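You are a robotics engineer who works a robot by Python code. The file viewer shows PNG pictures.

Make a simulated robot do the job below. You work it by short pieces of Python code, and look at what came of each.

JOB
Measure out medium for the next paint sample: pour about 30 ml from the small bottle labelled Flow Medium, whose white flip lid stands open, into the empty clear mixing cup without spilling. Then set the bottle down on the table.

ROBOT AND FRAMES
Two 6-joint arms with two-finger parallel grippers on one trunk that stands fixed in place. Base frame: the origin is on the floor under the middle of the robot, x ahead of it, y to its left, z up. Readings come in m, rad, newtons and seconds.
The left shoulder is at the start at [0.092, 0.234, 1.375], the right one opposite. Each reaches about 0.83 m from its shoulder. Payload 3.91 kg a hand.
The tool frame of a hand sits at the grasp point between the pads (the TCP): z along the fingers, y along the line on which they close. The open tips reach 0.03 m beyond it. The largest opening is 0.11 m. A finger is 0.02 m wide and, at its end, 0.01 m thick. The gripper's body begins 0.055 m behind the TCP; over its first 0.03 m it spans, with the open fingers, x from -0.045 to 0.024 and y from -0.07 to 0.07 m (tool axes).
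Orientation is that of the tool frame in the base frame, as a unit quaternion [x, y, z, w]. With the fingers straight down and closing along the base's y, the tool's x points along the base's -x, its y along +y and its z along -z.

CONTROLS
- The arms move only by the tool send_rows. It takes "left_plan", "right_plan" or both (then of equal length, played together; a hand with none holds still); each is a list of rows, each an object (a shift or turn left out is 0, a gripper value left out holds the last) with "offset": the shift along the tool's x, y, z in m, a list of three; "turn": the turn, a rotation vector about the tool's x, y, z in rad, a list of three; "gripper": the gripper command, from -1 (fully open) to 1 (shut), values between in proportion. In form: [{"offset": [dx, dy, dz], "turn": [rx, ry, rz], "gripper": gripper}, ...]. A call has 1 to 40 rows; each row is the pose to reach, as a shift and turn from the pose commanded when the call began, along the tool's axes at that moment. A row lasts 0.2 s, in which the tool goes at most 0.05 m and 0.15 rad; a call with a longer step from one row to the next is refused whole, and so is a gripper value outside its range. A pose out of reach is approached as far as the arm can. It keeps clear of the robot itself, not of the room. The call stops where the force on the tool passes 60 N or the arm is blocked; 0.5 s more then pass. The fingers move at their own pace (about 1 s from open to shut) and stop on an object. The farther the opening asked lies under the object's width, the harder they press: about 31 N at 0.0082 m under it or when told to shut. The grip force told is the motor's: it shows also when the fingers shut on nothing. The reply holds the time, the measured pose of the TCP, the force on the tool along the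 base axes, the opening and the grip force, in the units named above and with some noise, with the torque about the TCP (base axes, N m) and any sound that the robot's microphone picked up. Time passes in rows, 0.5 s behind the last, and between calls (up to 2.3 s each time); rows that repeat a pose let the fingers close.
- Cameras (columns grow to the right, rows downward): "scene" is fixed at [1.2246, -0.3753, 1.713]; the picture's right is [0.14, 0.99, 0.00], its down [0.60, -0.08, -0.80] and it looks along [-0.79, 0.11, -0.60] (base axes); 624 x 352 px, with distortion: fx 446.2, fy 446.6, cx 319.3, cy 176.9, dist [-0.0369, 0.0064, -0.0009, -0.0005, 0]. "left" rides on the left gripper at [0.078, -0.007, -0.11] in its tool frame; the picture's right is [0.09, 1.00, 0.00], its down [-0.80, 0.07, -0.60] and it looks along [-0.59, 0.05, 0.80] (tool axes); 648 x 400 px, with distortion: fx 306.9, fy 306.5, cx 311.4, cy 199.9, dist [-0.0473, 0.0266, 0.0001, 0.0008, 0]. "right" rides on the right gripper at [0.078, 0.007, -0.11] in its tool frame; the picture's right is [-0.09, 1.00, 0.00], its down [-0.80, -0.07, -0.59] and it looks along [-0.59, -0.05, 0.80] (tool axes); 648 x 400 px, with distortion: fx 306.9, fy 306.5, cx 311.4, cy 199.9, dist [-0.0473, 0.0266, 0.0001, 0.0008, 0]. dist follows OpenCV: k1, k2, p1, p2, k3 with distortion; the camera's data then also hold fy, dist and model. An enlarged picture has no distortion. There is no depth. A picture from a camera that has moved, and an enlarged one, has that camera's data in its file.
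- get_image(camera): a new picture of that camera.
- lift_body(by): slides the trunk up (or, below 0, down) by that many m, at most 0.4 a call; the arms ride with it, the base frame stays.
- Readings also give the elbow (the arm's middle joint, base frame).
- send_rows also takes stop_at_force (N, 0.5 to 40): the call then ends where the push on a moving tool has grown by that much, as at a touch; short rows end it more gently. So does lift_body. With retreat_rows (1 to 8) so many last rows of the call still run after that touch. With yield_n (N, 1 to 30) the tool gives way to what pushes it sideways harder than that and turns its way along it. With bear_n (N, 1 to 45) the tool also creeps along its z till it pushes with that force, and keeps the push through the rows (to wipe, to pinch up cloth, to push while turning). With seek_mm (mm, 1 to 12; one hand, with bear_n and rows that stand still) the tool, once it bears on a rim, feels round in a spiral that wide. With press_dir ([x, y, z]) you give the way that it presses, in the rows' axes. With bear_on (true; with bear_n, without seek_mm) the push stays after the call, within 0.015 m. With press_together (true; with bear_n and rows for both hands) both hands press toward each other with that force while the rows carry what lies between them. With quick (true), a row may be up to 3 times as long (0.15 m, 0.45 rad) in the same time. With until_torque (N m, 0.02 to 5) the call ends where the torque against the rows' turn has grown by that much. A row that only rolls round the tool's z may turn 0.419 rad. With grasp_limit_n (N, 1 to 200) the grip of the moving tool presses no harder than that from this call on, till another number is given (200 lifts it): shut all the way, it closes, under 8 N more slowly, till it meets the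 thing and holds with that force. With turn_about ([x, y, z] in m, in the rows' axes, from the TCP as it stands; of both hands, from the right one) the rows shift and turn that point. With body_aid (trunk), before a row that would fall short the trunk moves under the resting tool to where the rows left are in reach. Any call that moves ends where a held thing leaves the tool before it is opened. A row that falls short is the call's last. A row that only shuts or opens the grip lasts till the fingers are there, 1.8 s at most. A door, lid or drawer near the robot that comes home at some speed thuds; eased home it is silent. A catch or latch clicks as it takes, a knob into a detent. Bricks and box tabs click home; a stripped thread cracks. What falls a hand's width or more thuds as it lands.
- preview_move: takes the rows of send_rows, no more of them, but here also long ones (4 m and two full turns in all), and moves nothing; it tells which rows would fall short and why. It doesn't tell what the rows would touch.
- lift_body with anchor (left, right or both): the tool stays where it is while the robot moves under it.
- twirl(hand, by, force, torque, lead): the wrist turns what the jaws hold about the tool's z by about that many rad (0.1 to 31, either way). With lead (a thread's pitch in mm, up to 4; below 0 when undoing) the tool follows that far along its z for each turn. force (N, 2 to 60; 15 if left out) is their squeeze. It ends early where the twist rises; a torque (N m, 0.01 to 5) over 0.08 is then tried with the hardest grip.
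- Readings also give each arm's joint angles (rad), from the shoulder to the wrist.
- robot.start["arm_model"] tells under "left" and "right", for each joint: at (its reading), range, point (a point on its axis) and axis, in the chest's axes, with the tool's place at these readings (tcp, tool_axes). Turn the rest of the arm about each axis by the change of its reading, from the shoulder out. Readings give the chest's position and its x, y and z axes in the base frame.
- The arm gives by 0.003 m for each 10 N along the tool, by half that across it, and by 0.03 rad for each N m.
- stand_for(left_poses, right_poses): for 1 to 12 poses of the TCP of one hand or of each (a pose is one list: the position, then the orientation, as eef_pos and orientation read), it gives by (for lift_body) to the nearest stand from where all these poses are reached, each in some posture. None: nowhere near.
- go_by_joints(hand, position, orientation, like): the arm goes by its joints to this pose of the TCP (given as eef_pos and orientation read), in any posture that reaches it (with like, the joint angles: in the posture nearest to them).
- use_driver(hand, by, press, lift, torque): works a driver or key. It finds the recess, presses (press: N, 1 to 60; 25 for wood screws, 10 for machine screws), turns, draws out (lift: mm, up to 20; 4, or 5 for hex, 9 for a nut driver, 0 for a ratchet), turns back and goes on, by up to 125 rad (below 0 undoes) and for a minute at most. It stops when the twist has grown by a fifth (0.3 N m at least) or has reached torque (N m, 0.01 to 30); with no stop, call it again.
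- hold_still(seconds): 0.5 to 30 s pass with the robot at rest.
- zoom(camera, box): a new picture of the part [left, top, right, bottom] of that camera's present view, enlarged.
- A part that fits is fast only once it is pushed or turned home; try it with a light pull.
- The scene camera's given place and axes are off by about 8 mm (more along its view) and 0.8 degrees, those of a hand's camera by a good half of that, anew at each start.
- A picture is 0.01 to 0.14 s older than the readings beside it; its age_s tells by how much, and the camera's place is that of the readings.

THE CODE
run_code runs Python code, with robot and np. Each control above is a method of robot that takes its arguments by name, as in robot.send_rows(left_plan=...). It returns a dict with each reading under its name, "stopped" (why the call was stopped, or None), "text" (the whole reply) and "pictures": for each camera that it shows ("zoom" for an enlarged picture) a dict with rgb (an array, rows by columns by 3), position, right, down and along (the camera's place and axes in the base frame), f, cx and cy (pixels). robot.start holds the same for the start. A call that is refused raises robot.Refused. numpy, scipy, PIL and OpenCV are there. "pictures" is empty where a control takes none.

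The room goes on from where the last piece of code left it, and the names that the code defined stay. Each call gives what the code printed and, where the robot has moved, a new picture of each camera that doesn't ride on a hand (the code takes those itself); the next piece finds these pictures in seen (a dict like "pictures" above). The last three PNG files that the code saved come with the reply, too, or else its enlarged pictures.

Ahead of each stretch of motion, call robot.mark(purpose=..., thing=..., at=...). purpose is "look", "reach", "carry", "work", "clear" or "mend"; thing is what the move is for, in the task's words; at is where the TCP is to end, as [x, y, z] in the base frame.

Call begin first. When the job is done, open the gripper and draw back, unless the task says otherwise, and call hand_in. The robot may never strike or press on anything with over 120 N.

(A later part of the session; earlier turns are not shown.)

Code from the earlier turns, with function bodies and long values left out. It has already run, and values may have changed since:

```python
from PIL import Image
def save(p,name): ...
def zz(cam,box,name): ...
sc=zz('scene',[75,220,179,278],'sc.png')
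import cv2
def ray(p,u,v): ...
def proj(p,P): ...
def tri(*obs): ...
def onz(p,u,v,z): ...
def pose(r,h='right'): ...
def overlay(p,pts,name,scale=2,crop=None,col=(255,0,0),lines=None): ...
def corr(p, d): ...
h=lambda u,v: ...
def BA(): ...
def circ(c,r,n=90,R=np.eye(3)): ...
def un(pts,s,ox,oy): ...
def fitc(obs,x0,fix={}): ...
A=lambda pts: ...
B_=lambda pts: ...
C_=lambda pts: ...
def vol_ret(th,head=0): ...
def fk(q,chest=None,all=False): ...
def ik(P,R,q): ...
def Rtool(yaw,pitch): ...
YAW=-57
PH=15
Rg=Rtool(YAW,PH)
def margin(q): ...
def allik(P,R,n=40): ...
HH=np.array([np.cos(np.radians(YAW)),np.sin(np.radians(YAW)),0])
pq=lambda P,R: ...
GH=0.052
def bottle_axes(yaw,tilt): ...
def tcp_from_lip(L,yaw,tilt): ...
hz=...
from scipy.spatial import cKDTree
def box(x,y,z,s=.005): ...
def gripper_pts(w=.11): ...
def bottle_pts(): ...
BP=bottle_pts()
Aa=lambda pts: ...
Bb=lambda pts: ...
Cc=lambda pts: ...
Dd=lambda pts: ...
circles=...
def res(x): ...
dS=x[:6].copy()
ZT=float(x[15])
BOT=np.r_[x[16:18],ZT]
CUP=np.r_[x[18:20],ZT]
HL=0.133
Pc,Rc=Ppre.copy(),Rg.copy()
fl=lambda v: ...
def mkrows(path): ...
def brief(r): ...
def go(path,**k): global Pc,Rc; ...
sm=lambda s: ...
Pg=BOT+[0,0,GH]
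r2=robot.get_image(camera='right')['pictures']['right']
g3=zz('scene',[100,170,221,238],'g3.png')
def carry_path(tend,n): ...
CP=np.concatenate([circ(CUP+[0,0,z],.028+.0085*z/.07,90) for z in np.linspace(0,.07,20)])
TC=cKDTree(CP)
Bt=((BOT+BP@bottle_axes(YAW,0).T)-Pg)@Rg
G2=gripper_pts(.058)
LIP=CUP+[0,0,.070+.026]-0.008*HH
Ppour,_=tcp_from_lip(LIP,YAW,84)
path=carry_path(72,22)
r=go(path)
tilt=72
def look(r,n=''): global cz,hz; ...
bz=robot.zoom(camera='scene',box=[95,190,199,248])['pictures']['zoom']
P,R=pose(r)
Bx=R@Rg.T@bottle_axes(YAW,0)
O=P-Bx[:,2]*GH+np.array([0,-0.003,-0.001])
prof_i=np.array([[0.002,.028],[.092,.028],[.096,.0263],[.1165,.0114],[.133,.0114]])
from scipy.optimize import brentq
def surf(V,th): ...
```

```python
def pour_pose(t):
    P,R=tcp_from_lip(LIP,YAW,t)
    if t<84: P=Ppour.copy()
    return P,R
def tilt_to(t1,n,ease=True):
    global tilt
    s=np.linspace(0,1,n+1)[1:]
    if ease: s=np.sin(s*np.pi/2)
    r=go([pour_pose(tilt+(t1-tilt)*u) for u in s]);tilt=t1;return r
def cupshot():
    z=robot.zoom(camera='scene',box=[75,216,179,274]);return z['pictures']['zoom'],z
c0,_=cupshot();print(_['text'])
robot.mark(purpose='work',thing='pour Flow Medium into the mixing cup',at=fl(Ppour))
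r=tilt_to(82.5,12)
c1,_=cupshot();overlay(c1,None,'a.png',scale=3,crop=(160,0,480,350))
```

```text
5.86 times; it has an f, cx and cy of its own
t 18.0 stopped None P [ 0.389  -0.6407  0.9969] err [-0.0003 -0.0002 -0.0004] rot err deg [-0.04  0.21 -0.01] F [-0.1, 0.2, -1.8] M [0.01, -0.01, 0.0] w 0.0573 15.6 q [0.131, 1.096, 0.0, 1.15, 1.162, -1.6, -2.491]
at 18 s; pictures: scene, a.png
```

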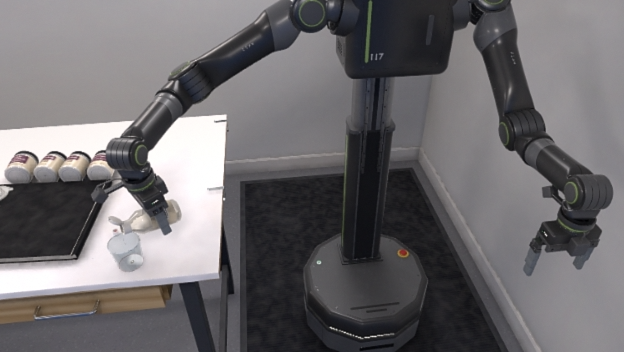

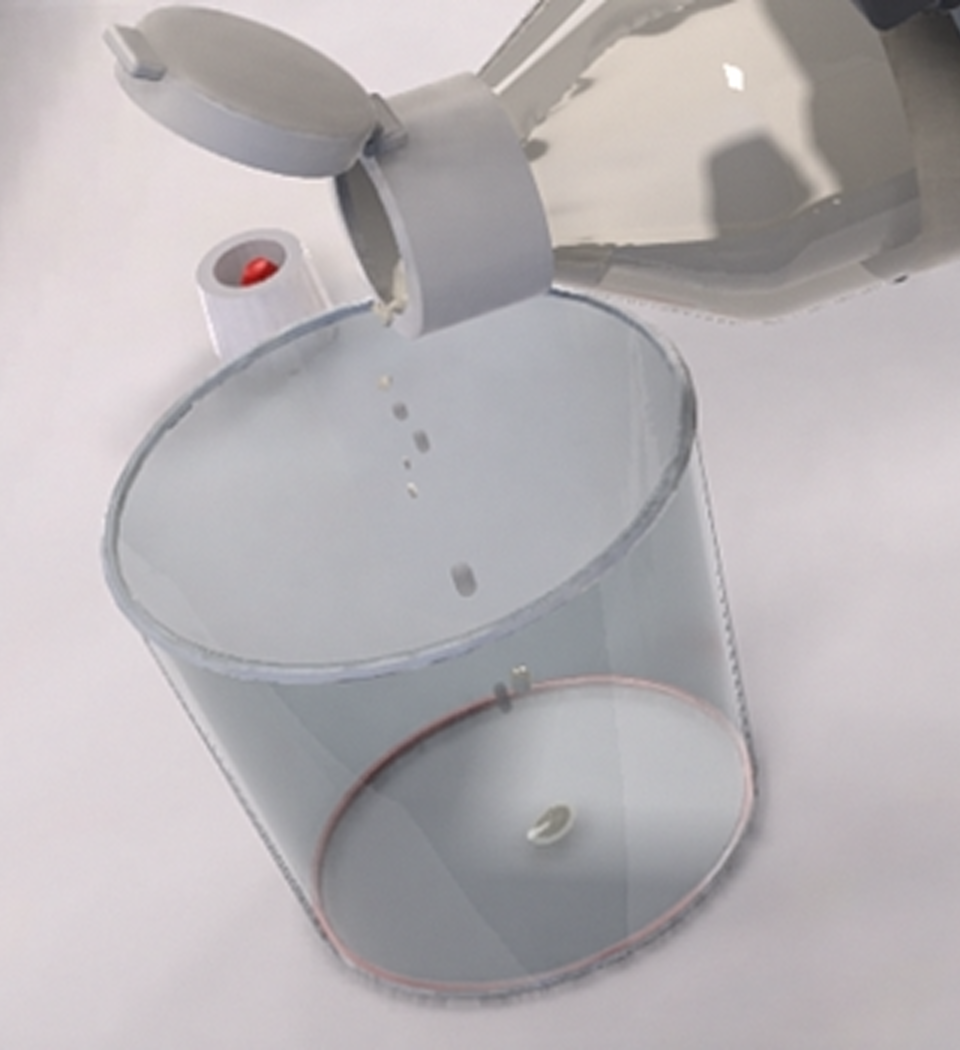

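```python
c2,_=cupshot();overlay(c2,None,'a.png',scale=3,crop=(160,0,480,350))
r=tilt_to(84.5,8)
c3,_=cupshot();overlay(c3,None,'b.png',scale=3,crop=(160,0,480,350))
```

```text
t 23.1 stopped None P [ 0.389  -0.6402  0.999 ] err [-0.0003  0.0004  0.001 ] rot err deg [ 0.24 -0.16  0.07] F [0.4, 1.1, -1.8] M [0.02, -0.02, 0.01] w 0.0573 15.3 q [0.162, 1.089, 0.0, 1.1, 1.173, -1.637, -2.522]
at 23 s; pictures: scene, a.png, b.png
```

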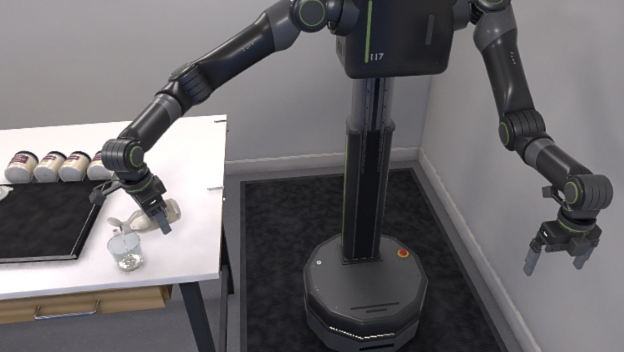

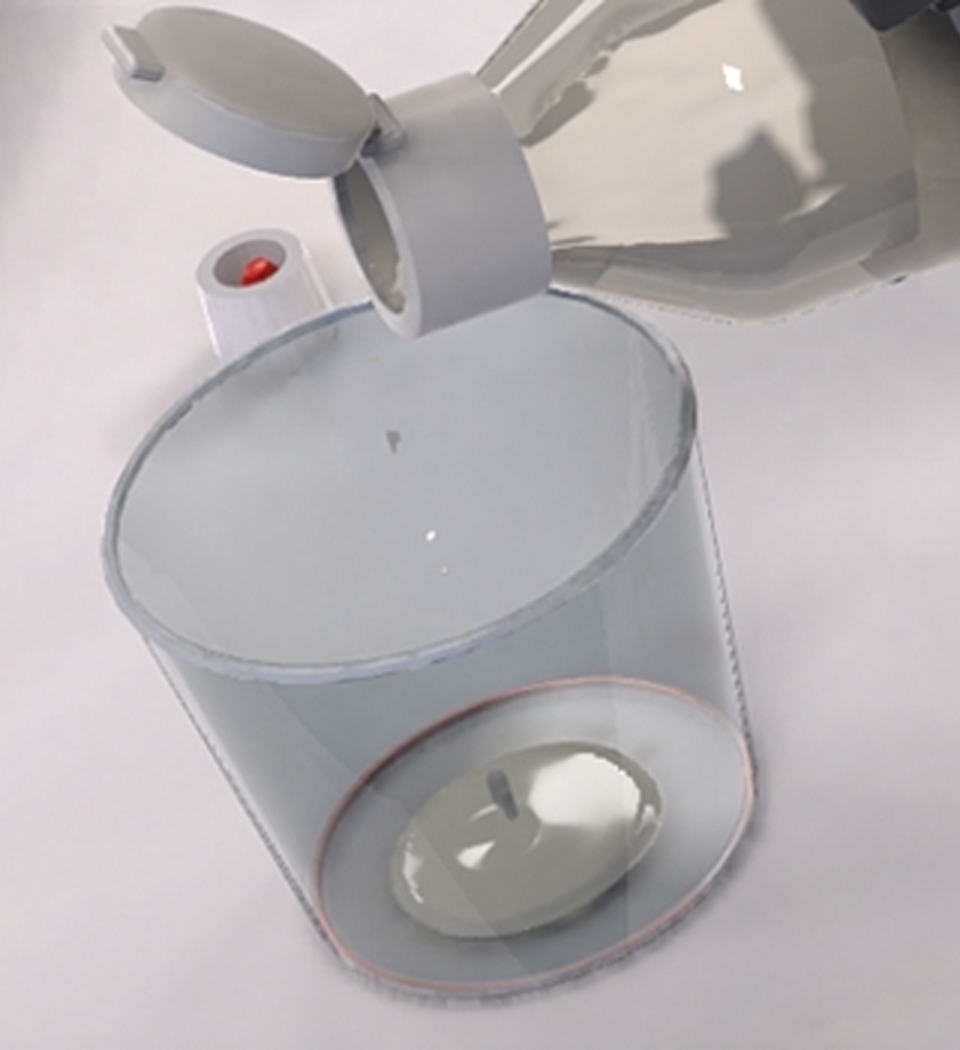

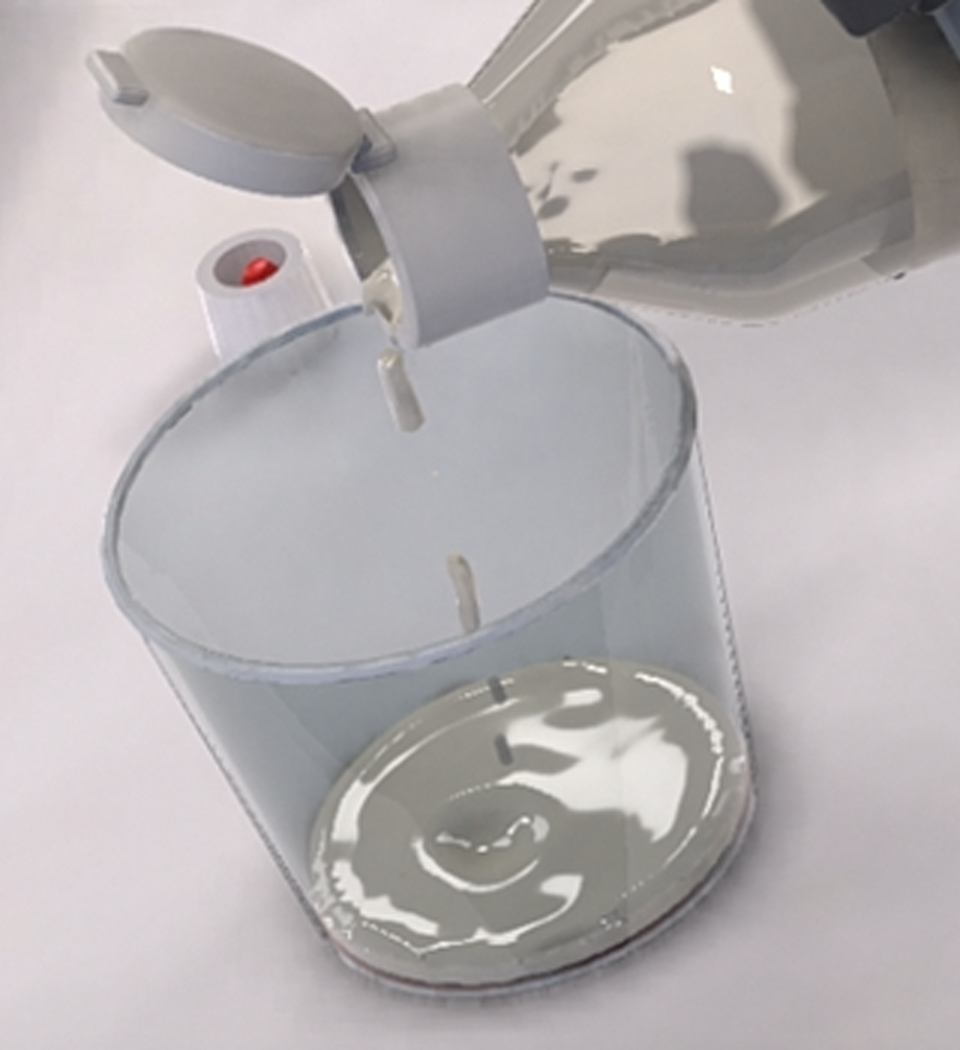

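```python
from scipy.ndimage import map_coordinates,gaussian_filter1d
C0=corr(c0,dS)
cbs=fitc([(corr(sc,dS),circles[4][3][0][2])],[.44,-.715,.9,.03],{2:0.8997})[0];crs=fitc([(corr(sc,dS),circles[3][3][0][2])],[.44,-.715,.9,.03],{2:0.9684})[0];print(cbs,crs)
def wall(hh,ang,dr=0):
    c=cbs+(crs-cbs)*hh/(crs[2]-cbs[2]);return np.c_[c[0]+(c[3]+dr)*np.cos(ang),c[1]+(c[3]+dr)*np.sin(ang),np.full(len(ang),c[2])]
aback=np.arctan2(*(CUP-C0['position'])[[1,0]])
def volh(hh,r0=.0275): r1=r0+hh*.112;return np.pi*hh*(r0*r0+r0*r1+r1*r1)/3*1e6
def level(c):
    D=np.abs(c['rgb'].astype(float)-c0['rgb'].astype(float))[:,:,2];hs=np.arange(0,.022,.0001);out=[]
    for a0 in (-.6,-.3,0,.3,.6):
        ang=aback+a0+np.linspace(-.15,.15,15)
        pr=np.array([map_coordinates(D,proj(C0,wall(hh,ang,-.0004))[:,::-1].T,order=1).mean() for hh in hs]);g=gaussian_filter1d(pr,3,order=1);out.append(hs[g.argmin()])
    out=np.array(out);print('levels mm',out*1e3,'ml',round(volh(np.median(out)),1));return np.median(out)
c4,_=cupshot();level(c3);hh=level(c4)
overlay(c4,None,'a.png',scale=5,crop=(220,180,440,350))
overlay(corr(c4,dS),None,'b.png',scale=3,crop=(160,0,480,350),lines=[wall(v,np.linspace(0,2*np.pi,90),-.0004) for v in (hh,.012)])
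```

```text
[ 0.4381 -0.7157  0.8997  0.0278] [ 0.438  -0.7161  0.9684  0.0355]
levels mm [1.2 1.2 0.6 0.9 0.9] ml 2.1
levels mm [1.5 2.1 2.7 1.  1. ] ml 3.6
at 26 s; pictures: a.png, b.png
```

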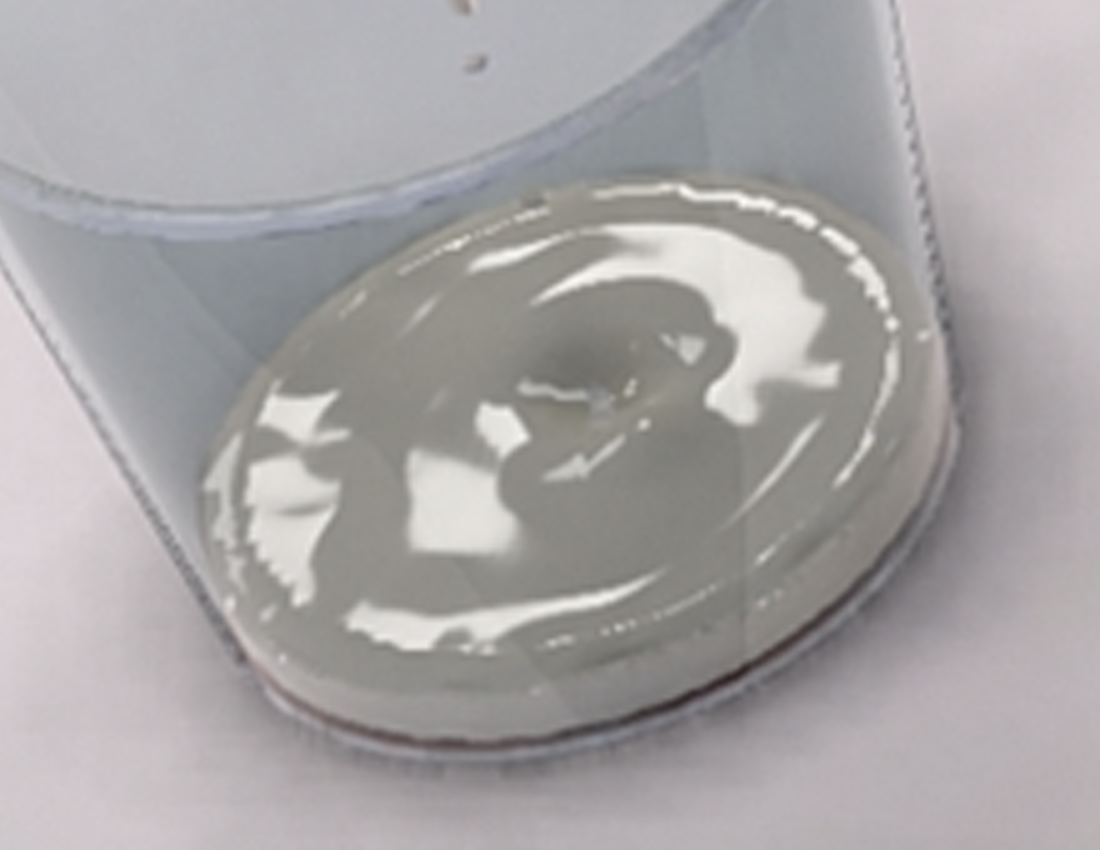

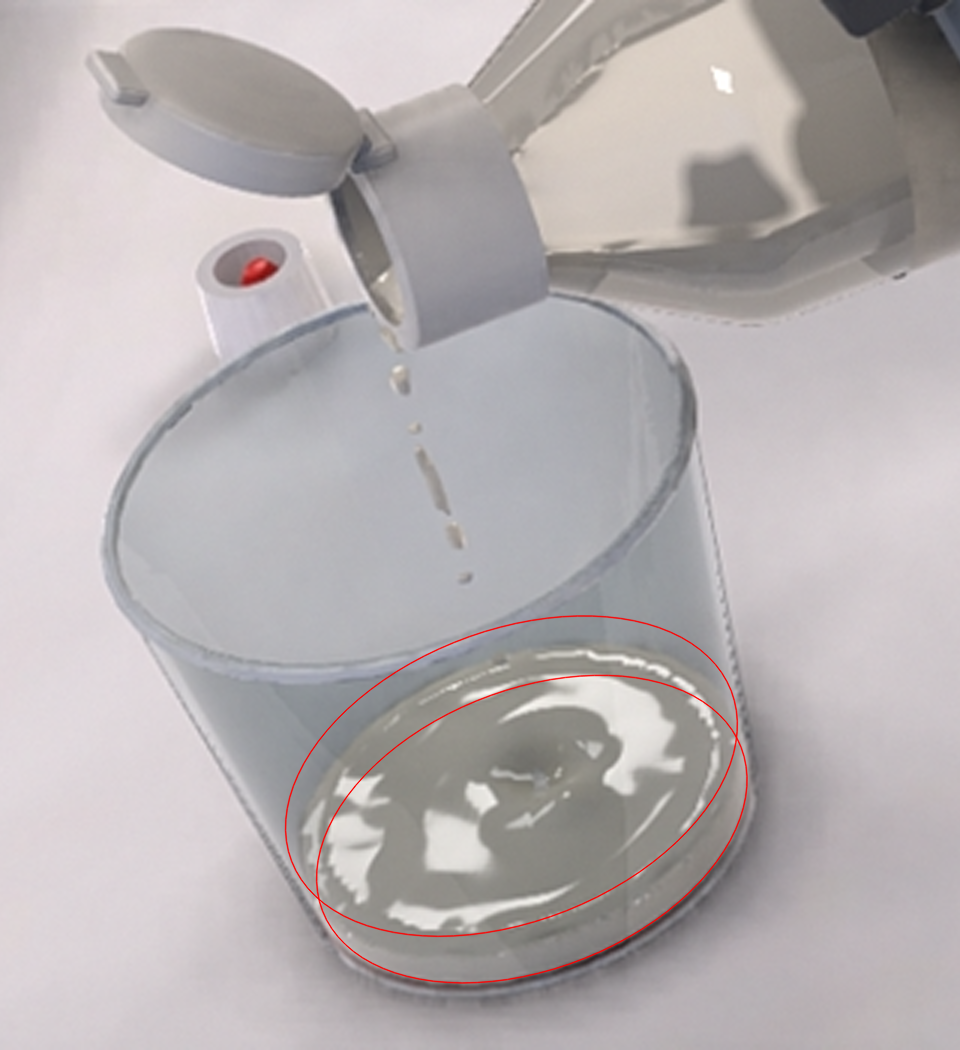

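```python
def level(c,pr_=True):
    I=c['rgb'].astype(float);D=(I[:,:,0]-I[:,:,2]);hs=np.arange(0.001,.018,.0001);out=[]
    for a0 in (-.9,-.6,-.3,0,.3,.6,.9):
        ang=aback+a0+np.linspace(-.15,.15,15)
        pr=np.array([map_coordinates(D,proj(C0,wall(hh,ang,-.0003))[:,::-1].T,order=1).mean() for hh in hs]);g=gaussian_filter1d(pr,4,order=1);out.append(hs[g.argmin()])
    out=np.array(out)
    if pr_:print('levels mm',out*1e3,'ml',round(volh(np.median(out)),1))
    return np.median(out)
def unwrap(c):
    hs=np.arange(.020,-.004,-.0001);ang=aback+np.linspace(-np.pi/2,1.5*np.pi,1000)
    M=np.array([proj(C0,wall(hh,ang,-.0003)) for hh in hs]).astype(np.float32)
    im=cv2.remap(c['rgb'].astype(np.uint8),M[...,0],M[...,1],cv2.INTER_CUBIC);im=np.clip((im.astype(float)-100)*2.4,0,255).astype(np.uint8)
    for k in range(0,20,2):
        y=200-k*10
        for xx in (0,240,490,740): cv2.line(im,(xx,y),(xx+12,y),(255,0,0),1)
        cv2.putText(im,str(k),(505,y+4),0,.4,(255,0,0))
    return im
c5,_=cupshot()
for c in (c3,c4,c5):level(c)
Image.fromarray(np.concatenate([unwrap(c) for c in (c0,c3,c4,c5)])).save('a.png')
overlay(c5,None,'b.png',scale=3,crop=(160,0,480,350))
```

```text
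levels mm [4.4 4.5 4.6 4.6 4.7 4.8 4.8] ml 11.1
levels mm [7.1 7.1 7.1 7.4 7.4 7.2 7.2] ml 17.6
levels mm [8.4 8.6 8.1 9.  8.6 8.5 8.7] ml 21.2
at 28 s; pictures: a.png, b.png
```

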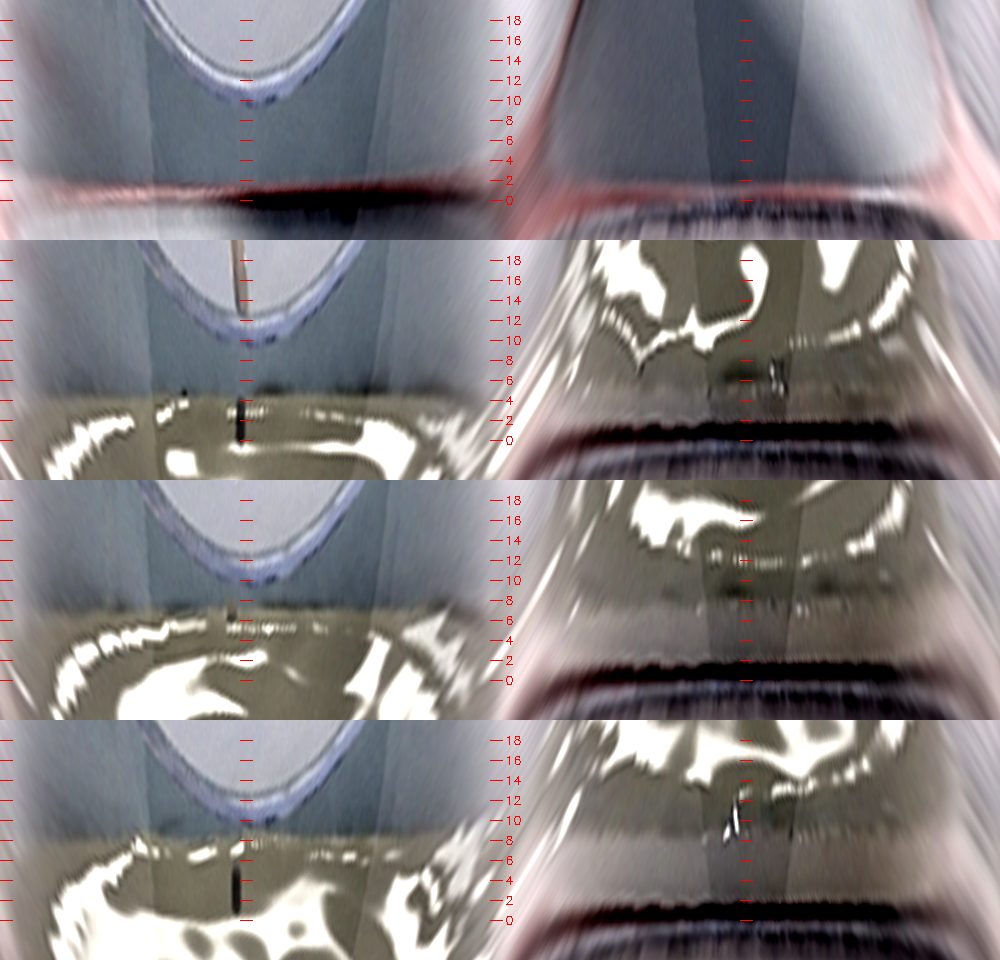

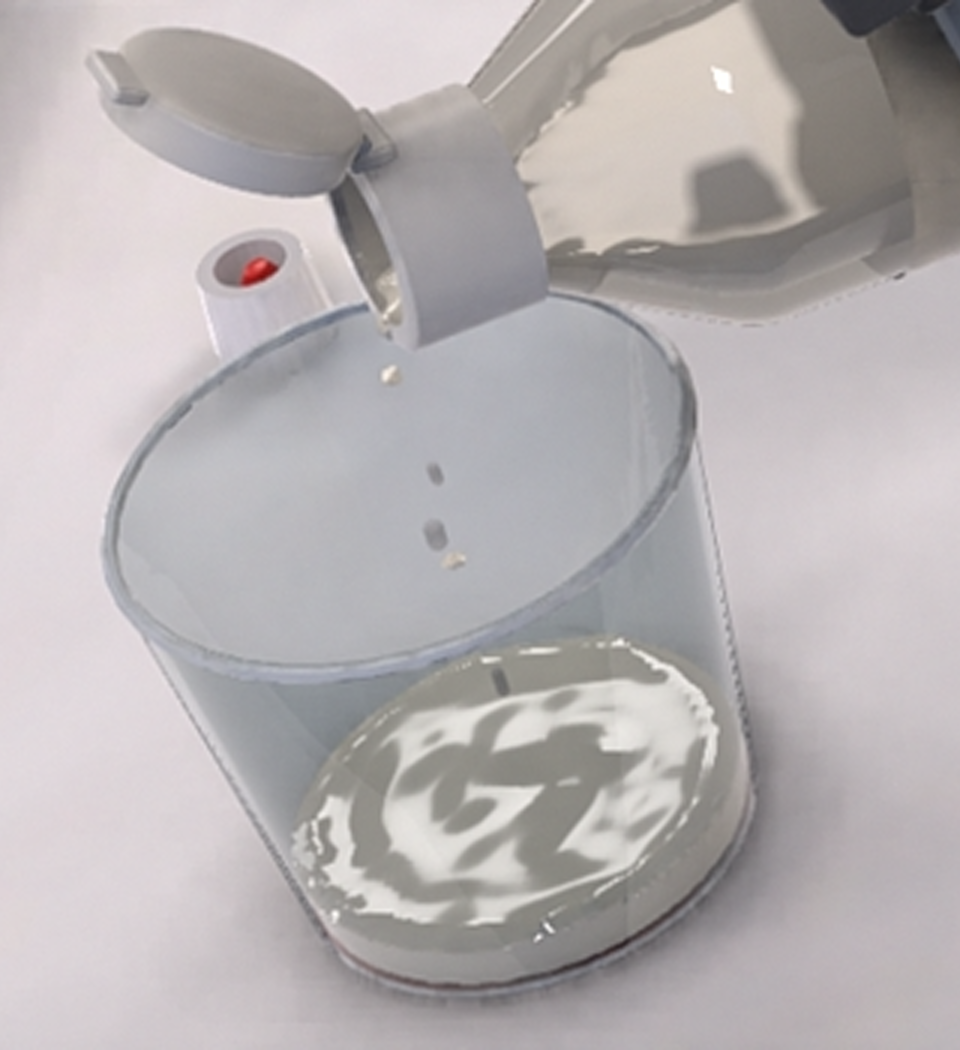

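```python
def level(c,pr_=True):
    I=c['rgb'].astype(float);D=(I[:,:,0]-I[:,:,2]);hs=np.arange(0.006,.017,.0001);out=[]
    for a0 in (-1.05,-.88,-.7,.7,.88,1.05):
        ang=aback+a0+np.linspace(-.09,.09,15)
        pr=np.array([map_coordinates(D,proj(C0,wall(hh,ang,-.0003))[:,::-1].T,order=1).mean() for hh in hs]);g=gaussian_filter1d(pr,4,order=1);out.append(hs[g.argmin()])
    out=np.array(out)
    if pr_:print('levels mm',out*1e3,'ml',round(volh(np.median(out)-.0019,.0277),1))
    return np.median(out)
level(c5)
robot.mark(purpose='work',thing='pour Flow Medium into the mixing cup',at=fl(Ppour))
r=tilt_to(85.7,4)
shots=[]
for k in range(12):
    c,_=cupshot();shots.append(c);L=level(c)
    if L>=.0132:break
    if L<.0126: print(robot.hold_still(seconds=0.5)['t'])
if L>=.0128:
    r=tilt_to(72,5)
c6,_=cupshot();level(c6)
Image.fromarray(np.concatenate([unwrap(c) for c in (c0,shots[-1],c6)])).save('a.png')
overlay(c6,None,'b.png',scale=3,crop=(160,0,480,350))
```

```text
levels mm [8.3 8.3 8.8 8.5 8.7 8.8] ml 16.6
t 28.9 stopped None P [ 0.3893 -0.6398  0.9999] err [-0.      0.0008  0.0002] rot err deg [ 0.06  0.22 -0.01] F [0.0, 0.3, -1.8] M [-0.03, 0.03, 0.0] w 0.0573 15.4 q [0.168, 1.091, 0.0, 1.094, 1.178, -1.651, -2.525]
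levels mm [9.  9.1 9.2 8.8 8.9 8.9] ml 17.5
29.5
levels mm [9.1 9.4 9.3 9.8 9.7 9.6] ml 18.9
30.2
levels mm [ 9.8 10.2 10.3 10.6 10.6 10.5] ml 21.2
30.8
levels mm [10.4 10.7 10.6 10.9 10.9 10.9] ml 22.2
31.4
levels mm [10.8 10.8 10.6 11.1 11.1 11. ] ml 22.5
32.0
levels mm [10.9 10.8 10.7 11.  11.1 11.1] ml 22.6
32.7
levels mm [10.8 10.8 10.6 11.2 11.1 11. ] ml 22.5
33.3
levels mm [10.8 10.9 10.7 11.7 11.6 11.4] ml 23.1
33.9
levels mm [11.6 11.8 11.8 11.7 11.8 11.5] ml 24.7
34.5
levels mm [11.3 11.6 11.8 12.  12.1 12. ] ml 25.1
35.2
levels mm [12.  12.1 12.  12.1 12.2 12.2] ml 25.6
35.8
levels mm [12.1 12.1 12.1 12.  12.2 12.1] ml 25.6
36.4
levels mm [12.2 12.2 12.1 12.1 12.3 12.3] ml 25.9
at 36 s; pictures: scene, a.png, b.png
```

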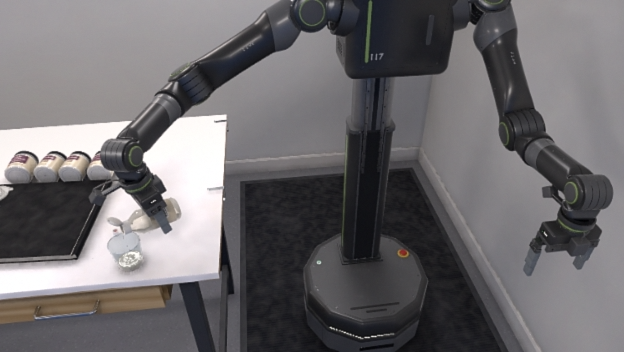

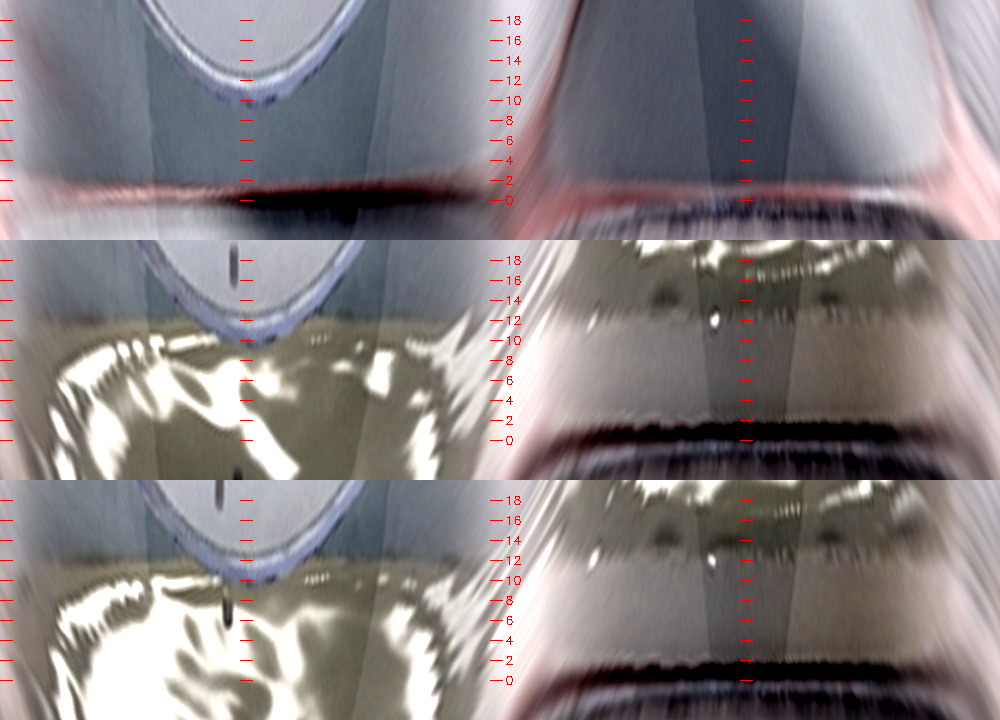

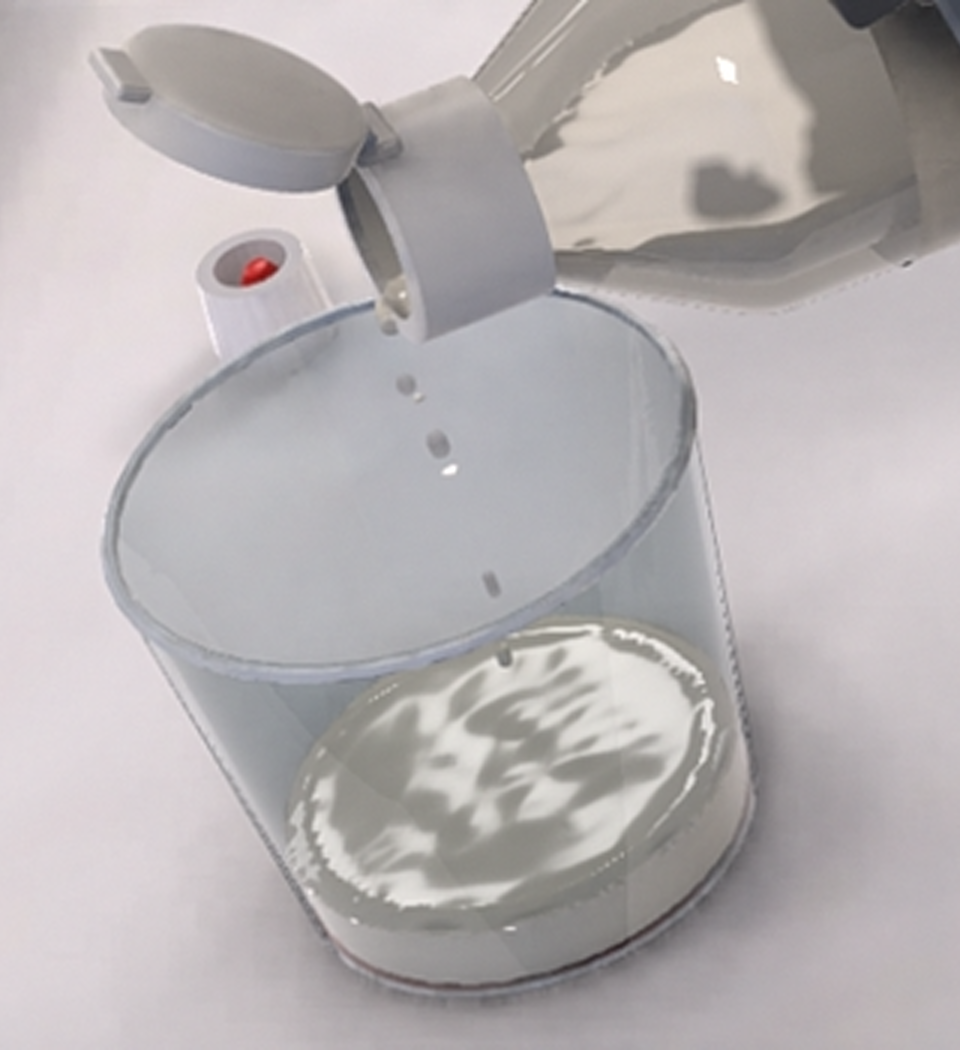

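```python
c,_=cupshot();L=level(c)
if L<.0134: r=tilt_to(86.5,3)
for k in range(14):
    c,_=cupshot();L=level(c)
    if L>=.01355:break
    print(robot.hold_still(seconds=0.5)['t'])
if L>=.0133:
    t0=tilt;r=go([pour_pose(t0+(70-t0)*u) for u in sm(np.linspace(0,1,8)[1:])]);tilt=70
c6,_=cupshot();level(c6)
Image.fromarray(np.concatenate([unwrap(cc) for cc in (c0,c,c6)])).save('a.png')
overlay(c6,None,'b.png',scale=3,crop=(160,0,480,350))
```

```text
levels mm [12.5 12.9 13.  13.3 13.1 12.2] ml 27.8
t 39.6 stopped None P [ 0.389  -0.6402  1.0003] err [-0.0004  0.0005 -0.0005] rot err deg [-0.07  0.05  0.05] F [0.6, -0.8, -2.2] M [0.02, -0.01, -0.02] w 0.0573 15.0 q [0.178, 1.087, 0.0, 1.075, 1.178, -1.667, -2.538]
levels mm [13.2 12.9 13.  13.3 13.1 12.4] ml 28.1
40.2
levels mm [13.2 13.1 13.  13.4 13.3 13.2] ml 28.5
40.9
levels mm [13.2 13.6 13.8 13.4 13.4 13.2] ml 29.0
41.5
levels mm [13.9 14.2 14.1 13.8 13.5 13.4] ml 30.2
t 43.4 stopped None P [ 0.3896 -0.6411  0.9966] err [ 0.0003 -0.0006 -0.0007] rot err deg [ 0.07 -0.08 -0.07] F [0.2, 0.1, -2.1] M [-0.04, 0.0, -0.02] w 0.0573 15.2 q [-0.014, 1.136, 0.0, 1.368, 1.082, -1.407, -2.328]
levels mm [15.1 15.2 15.2 15.3 15.4 15.4] ml 33.9
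at 43 s; pictures: scene, a.png, b.png
```

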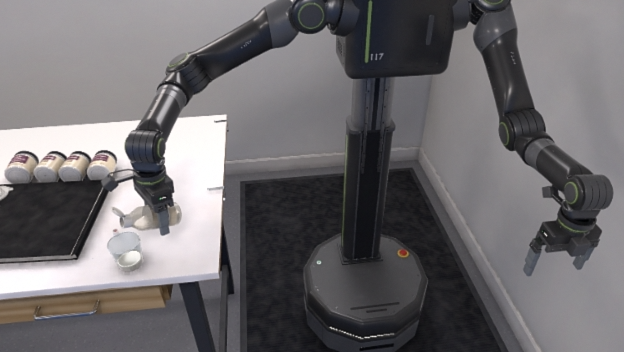

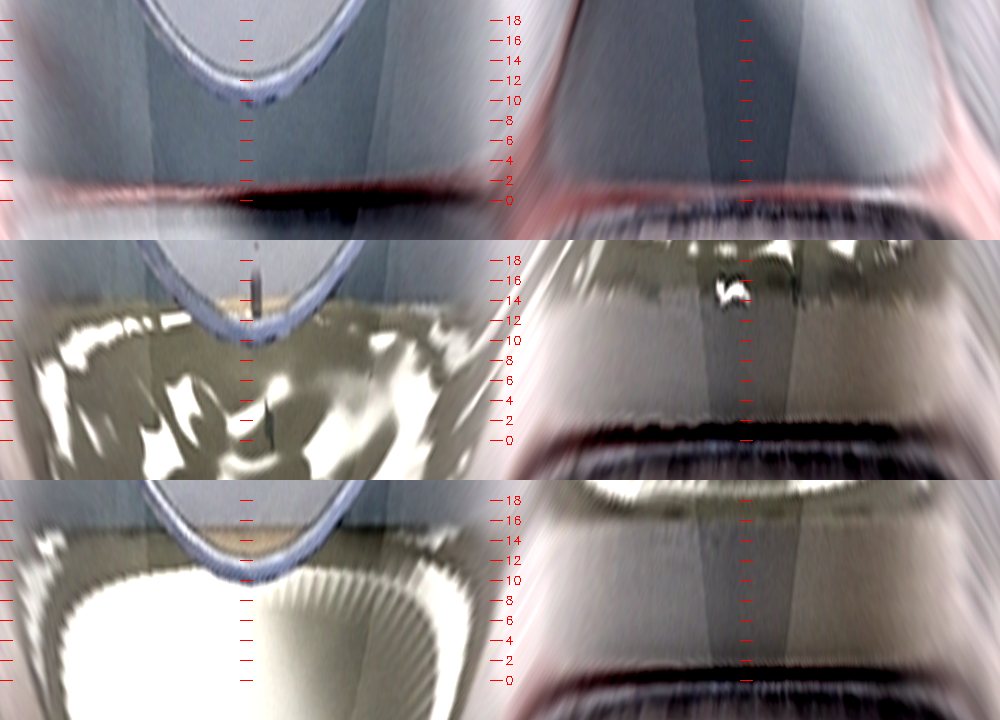

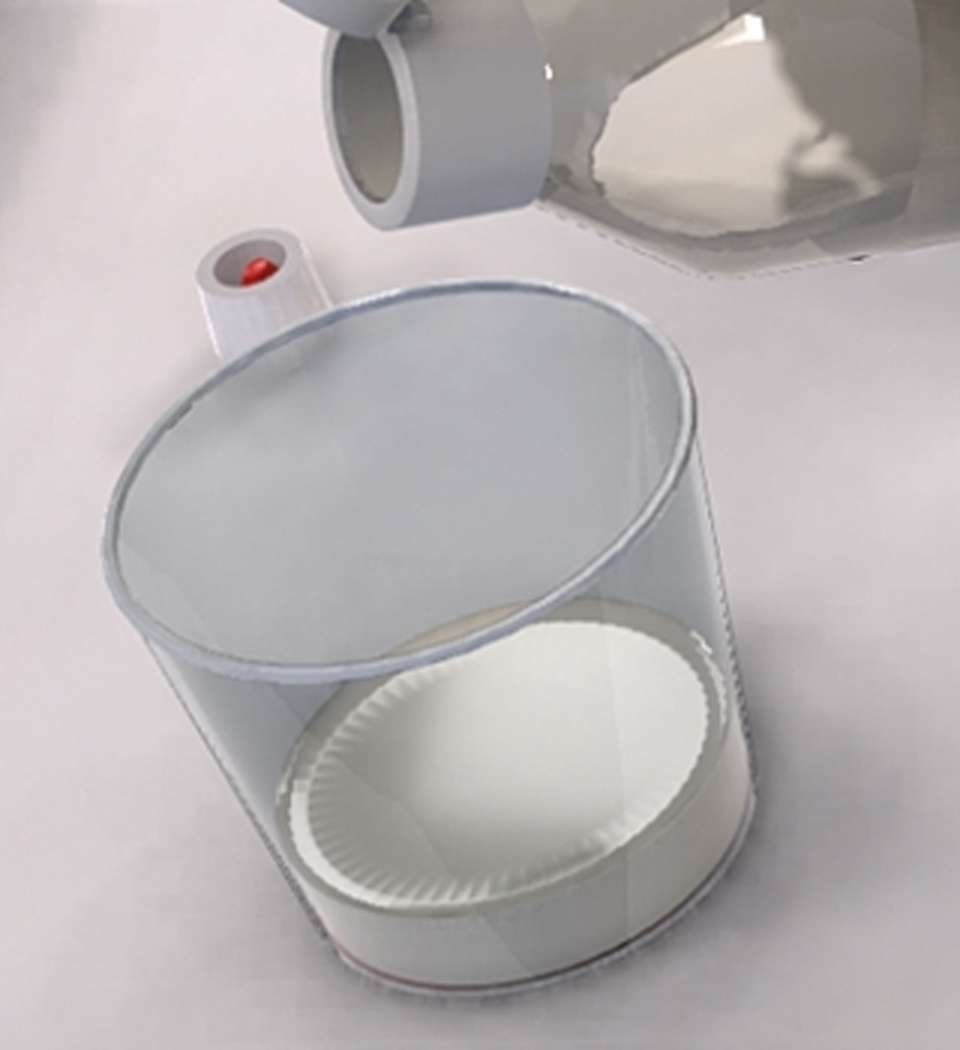

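```python
hz2=robot.get_image(camera='right')['pictures']['right']
Image.fromarray(np.concatenate([r2['rgb'],hz2['rgb']]).astype(np.uint8)).save('a.png')
back=carry_path(70,22)[::-1][1:]+[(Pg+[0,0,.0005],Rg),(Pg+[0,0,-.0007],Rg)]
robot.mark(purpose='carry',thing='Flow Medium bottle',at=fl(Pg))
r=go(back)
g4=zz('scene',[100,170,221,238],'g4.png')
overlay(corr(g4,dS),None,'b.png',lines=[circ(BOT+[0,0,z],rr) for z,rr in [(.002,.029),(.0741,.0292),(HL,.0114)]])
```

```text
t 48.5 stopped None P [ 0.3232 -0.6601  0.9509] err [0.0004 0.0018 0.0011] rot err deg [-0.27 -0.19 -0.08] F [-0.9, -0.2, -1.5] M [-0.03, -0.03, -0.01] w 0.0573 15.2 q [-0.422, 0.726, 0.0, 1.566, -0.833, -0.843, -1.248]
g4.png {'position': array([ 1.2246, -0.3753,  1.713 ]), 'right': array([0.1378, 0.9905, 0.    ]), 'down': array([ 0.5985, -0.0833, -0.7968]), 'along': array([-0.7892,  0.1098, -0.6043]), 'f': 2266.9, 'cx': 1124.1, 'cy': 35.6, 'age_s': 0.022} (350, 624, 3)
at 49 s; pictures: scene, a.png, g4.png, b.png
```

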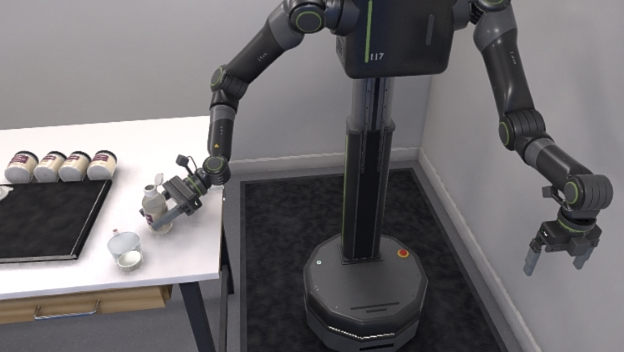

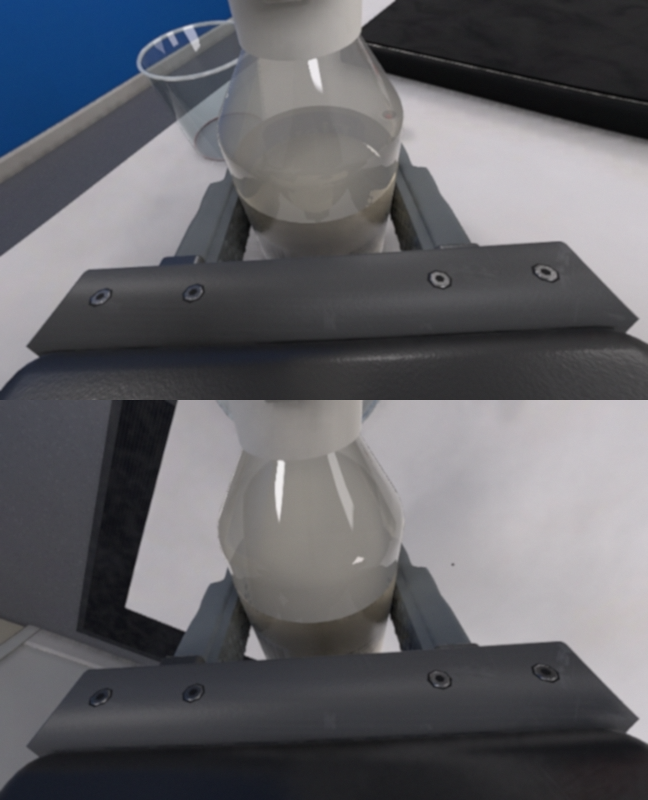

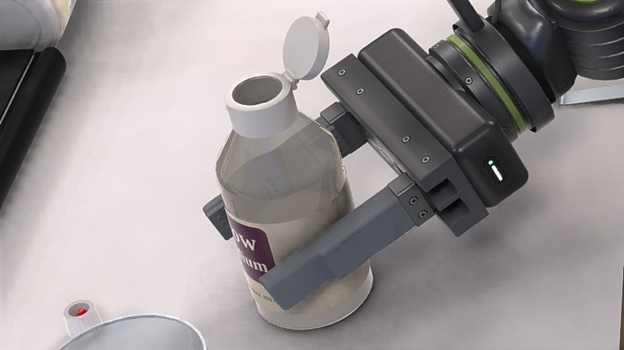

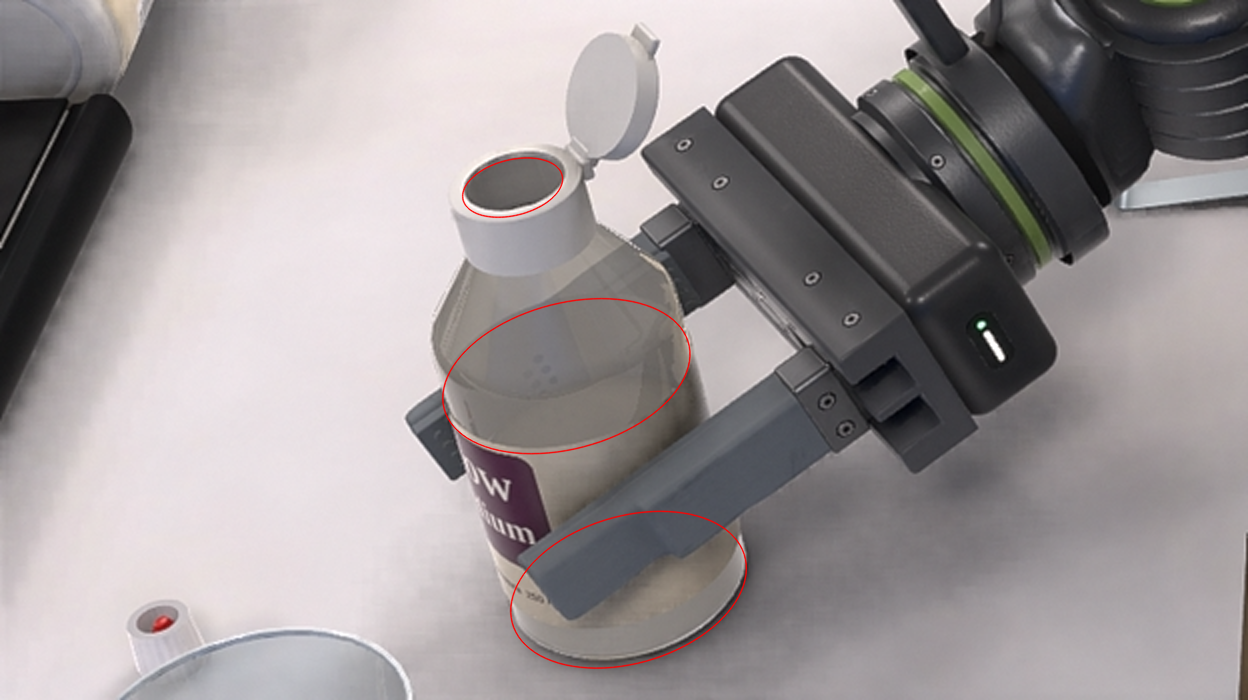

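```python
r=go([(Pc+[0,0,-.001*k],Rg) for k in (1,2)],stop_at_force=3)
if r['right_force'][2]>-0.6 or r['right_eef_pos'][2]<0.9502:
    Pend=Pg-.14*Rg[:,2]+[0,0,.015]
    robot.mark(purpose='clear',thing='Flow Medium bottle',at=fl(Pend))
    Ps=Pc.copy()
    path=[(Ps,Rc.copy(),-1.0)]+[(Ps-u*.14*Rg[:,2]+(Pend-(Ps-.14*Rg[:,2]))*u**2,Rg) for u in sm(np.linspace(0,1,9)[1:])]
    r=go(path)
f1=zz('scene',[60,165,240,280],'f1.png')
c7,_=cupshot();level(c7);overlay(c7,None,'a.png',scale=5,crop=(220,180,440,350))
f2=zz('right',[170,0,420,170],'f2.png')
```

```text
t 49.5 stopped stopped in row 2 (right hand): the force on the tool changed by as much as was asked; the commanded pose now lies on the row's line, as far along as the tool got P [ 0.3227 -0.6623  0.9486] err [0. 0. 0.] rot err deg [0. 0. 0.] F [-0.6, 0.0, -0.6] M [0.02, -0.01, 0.02] w 0.0573 14.9 q [-0.419, 0.724, 0.0, 1.56, -0.834, -0.84, -1.246]
  | stopped in row 2 (right hand): the force on the tool changed by as much as was asked; the commanded pose now lies on the row's line, as far along as the tool got
t 52.9 stopped None P [ 0.2485 -0.5469  1.0031] err [-0.0007  0.0016  0.0014] rot err deg [-0.09  0.01  0.2 ] F [-0.3, 0.6, 0.4] M [-0.01, 0.01, -0.03] w 0.1101 0.0 q [-0.695, 0.572, 0.0, 2.051, -0.909, -1.044, -1.408]
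f1.png {'position': array([ 1.2246, -0.3753,  1.713 ]), 'right': array([0.1378, 0.9905, 0.    ]), 'down': array([ 0.5985, -0.0833, -0.7968]), 'along': array([-0.7892,  0.1098, -0.6043]), 'f': 1341.8, 'cx': 826.4, 'cy': 35.6, 'age_s': 0.034} (350, 624, 3)
levels mm [15.3 15.2 15.2 15.3 15.5 13.8] ml 33.9
f2.png {'position': array([ 0.1961, -0.4796,  1.1055]), 'right': array([-0.8489, -0.5208, -0.0896]), 'down': array([-0.3627,  0.6975, -0.618 ]), 'along': array([ 0.3844, -0.4922, -0.781 ]), 'f': 699.8, 'cx': 362.8, 'cy': 465.9, 'age_s': 0.034} (398, 648, 3)
at 53 s; pictures: scene, f1.png, a.png, f2.png
```

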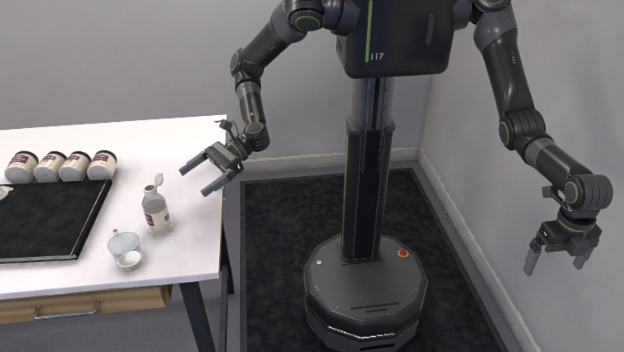

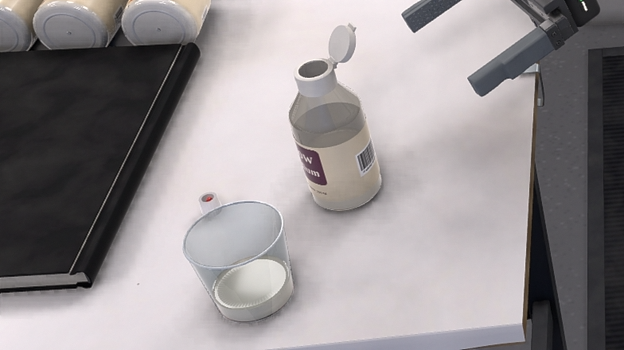

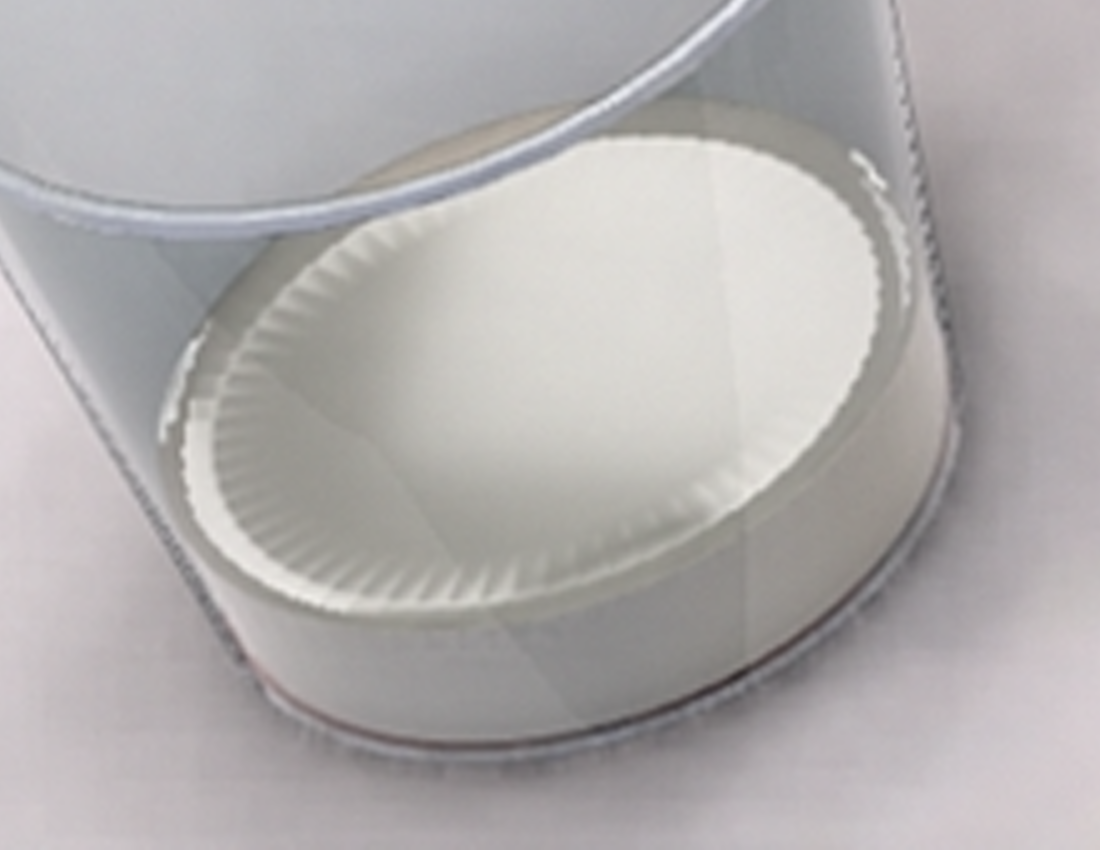

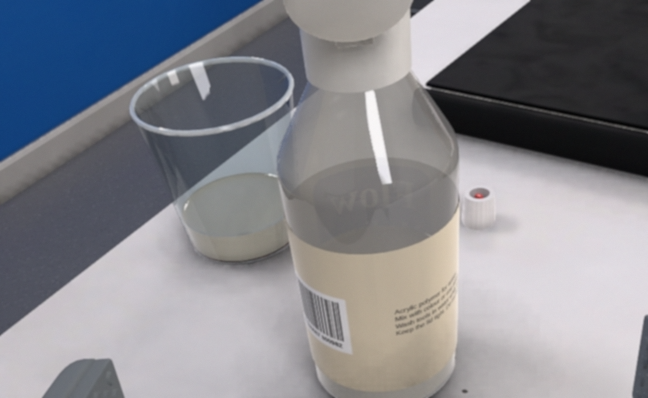

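Request:
hand_in()

```text
Handed in.
```

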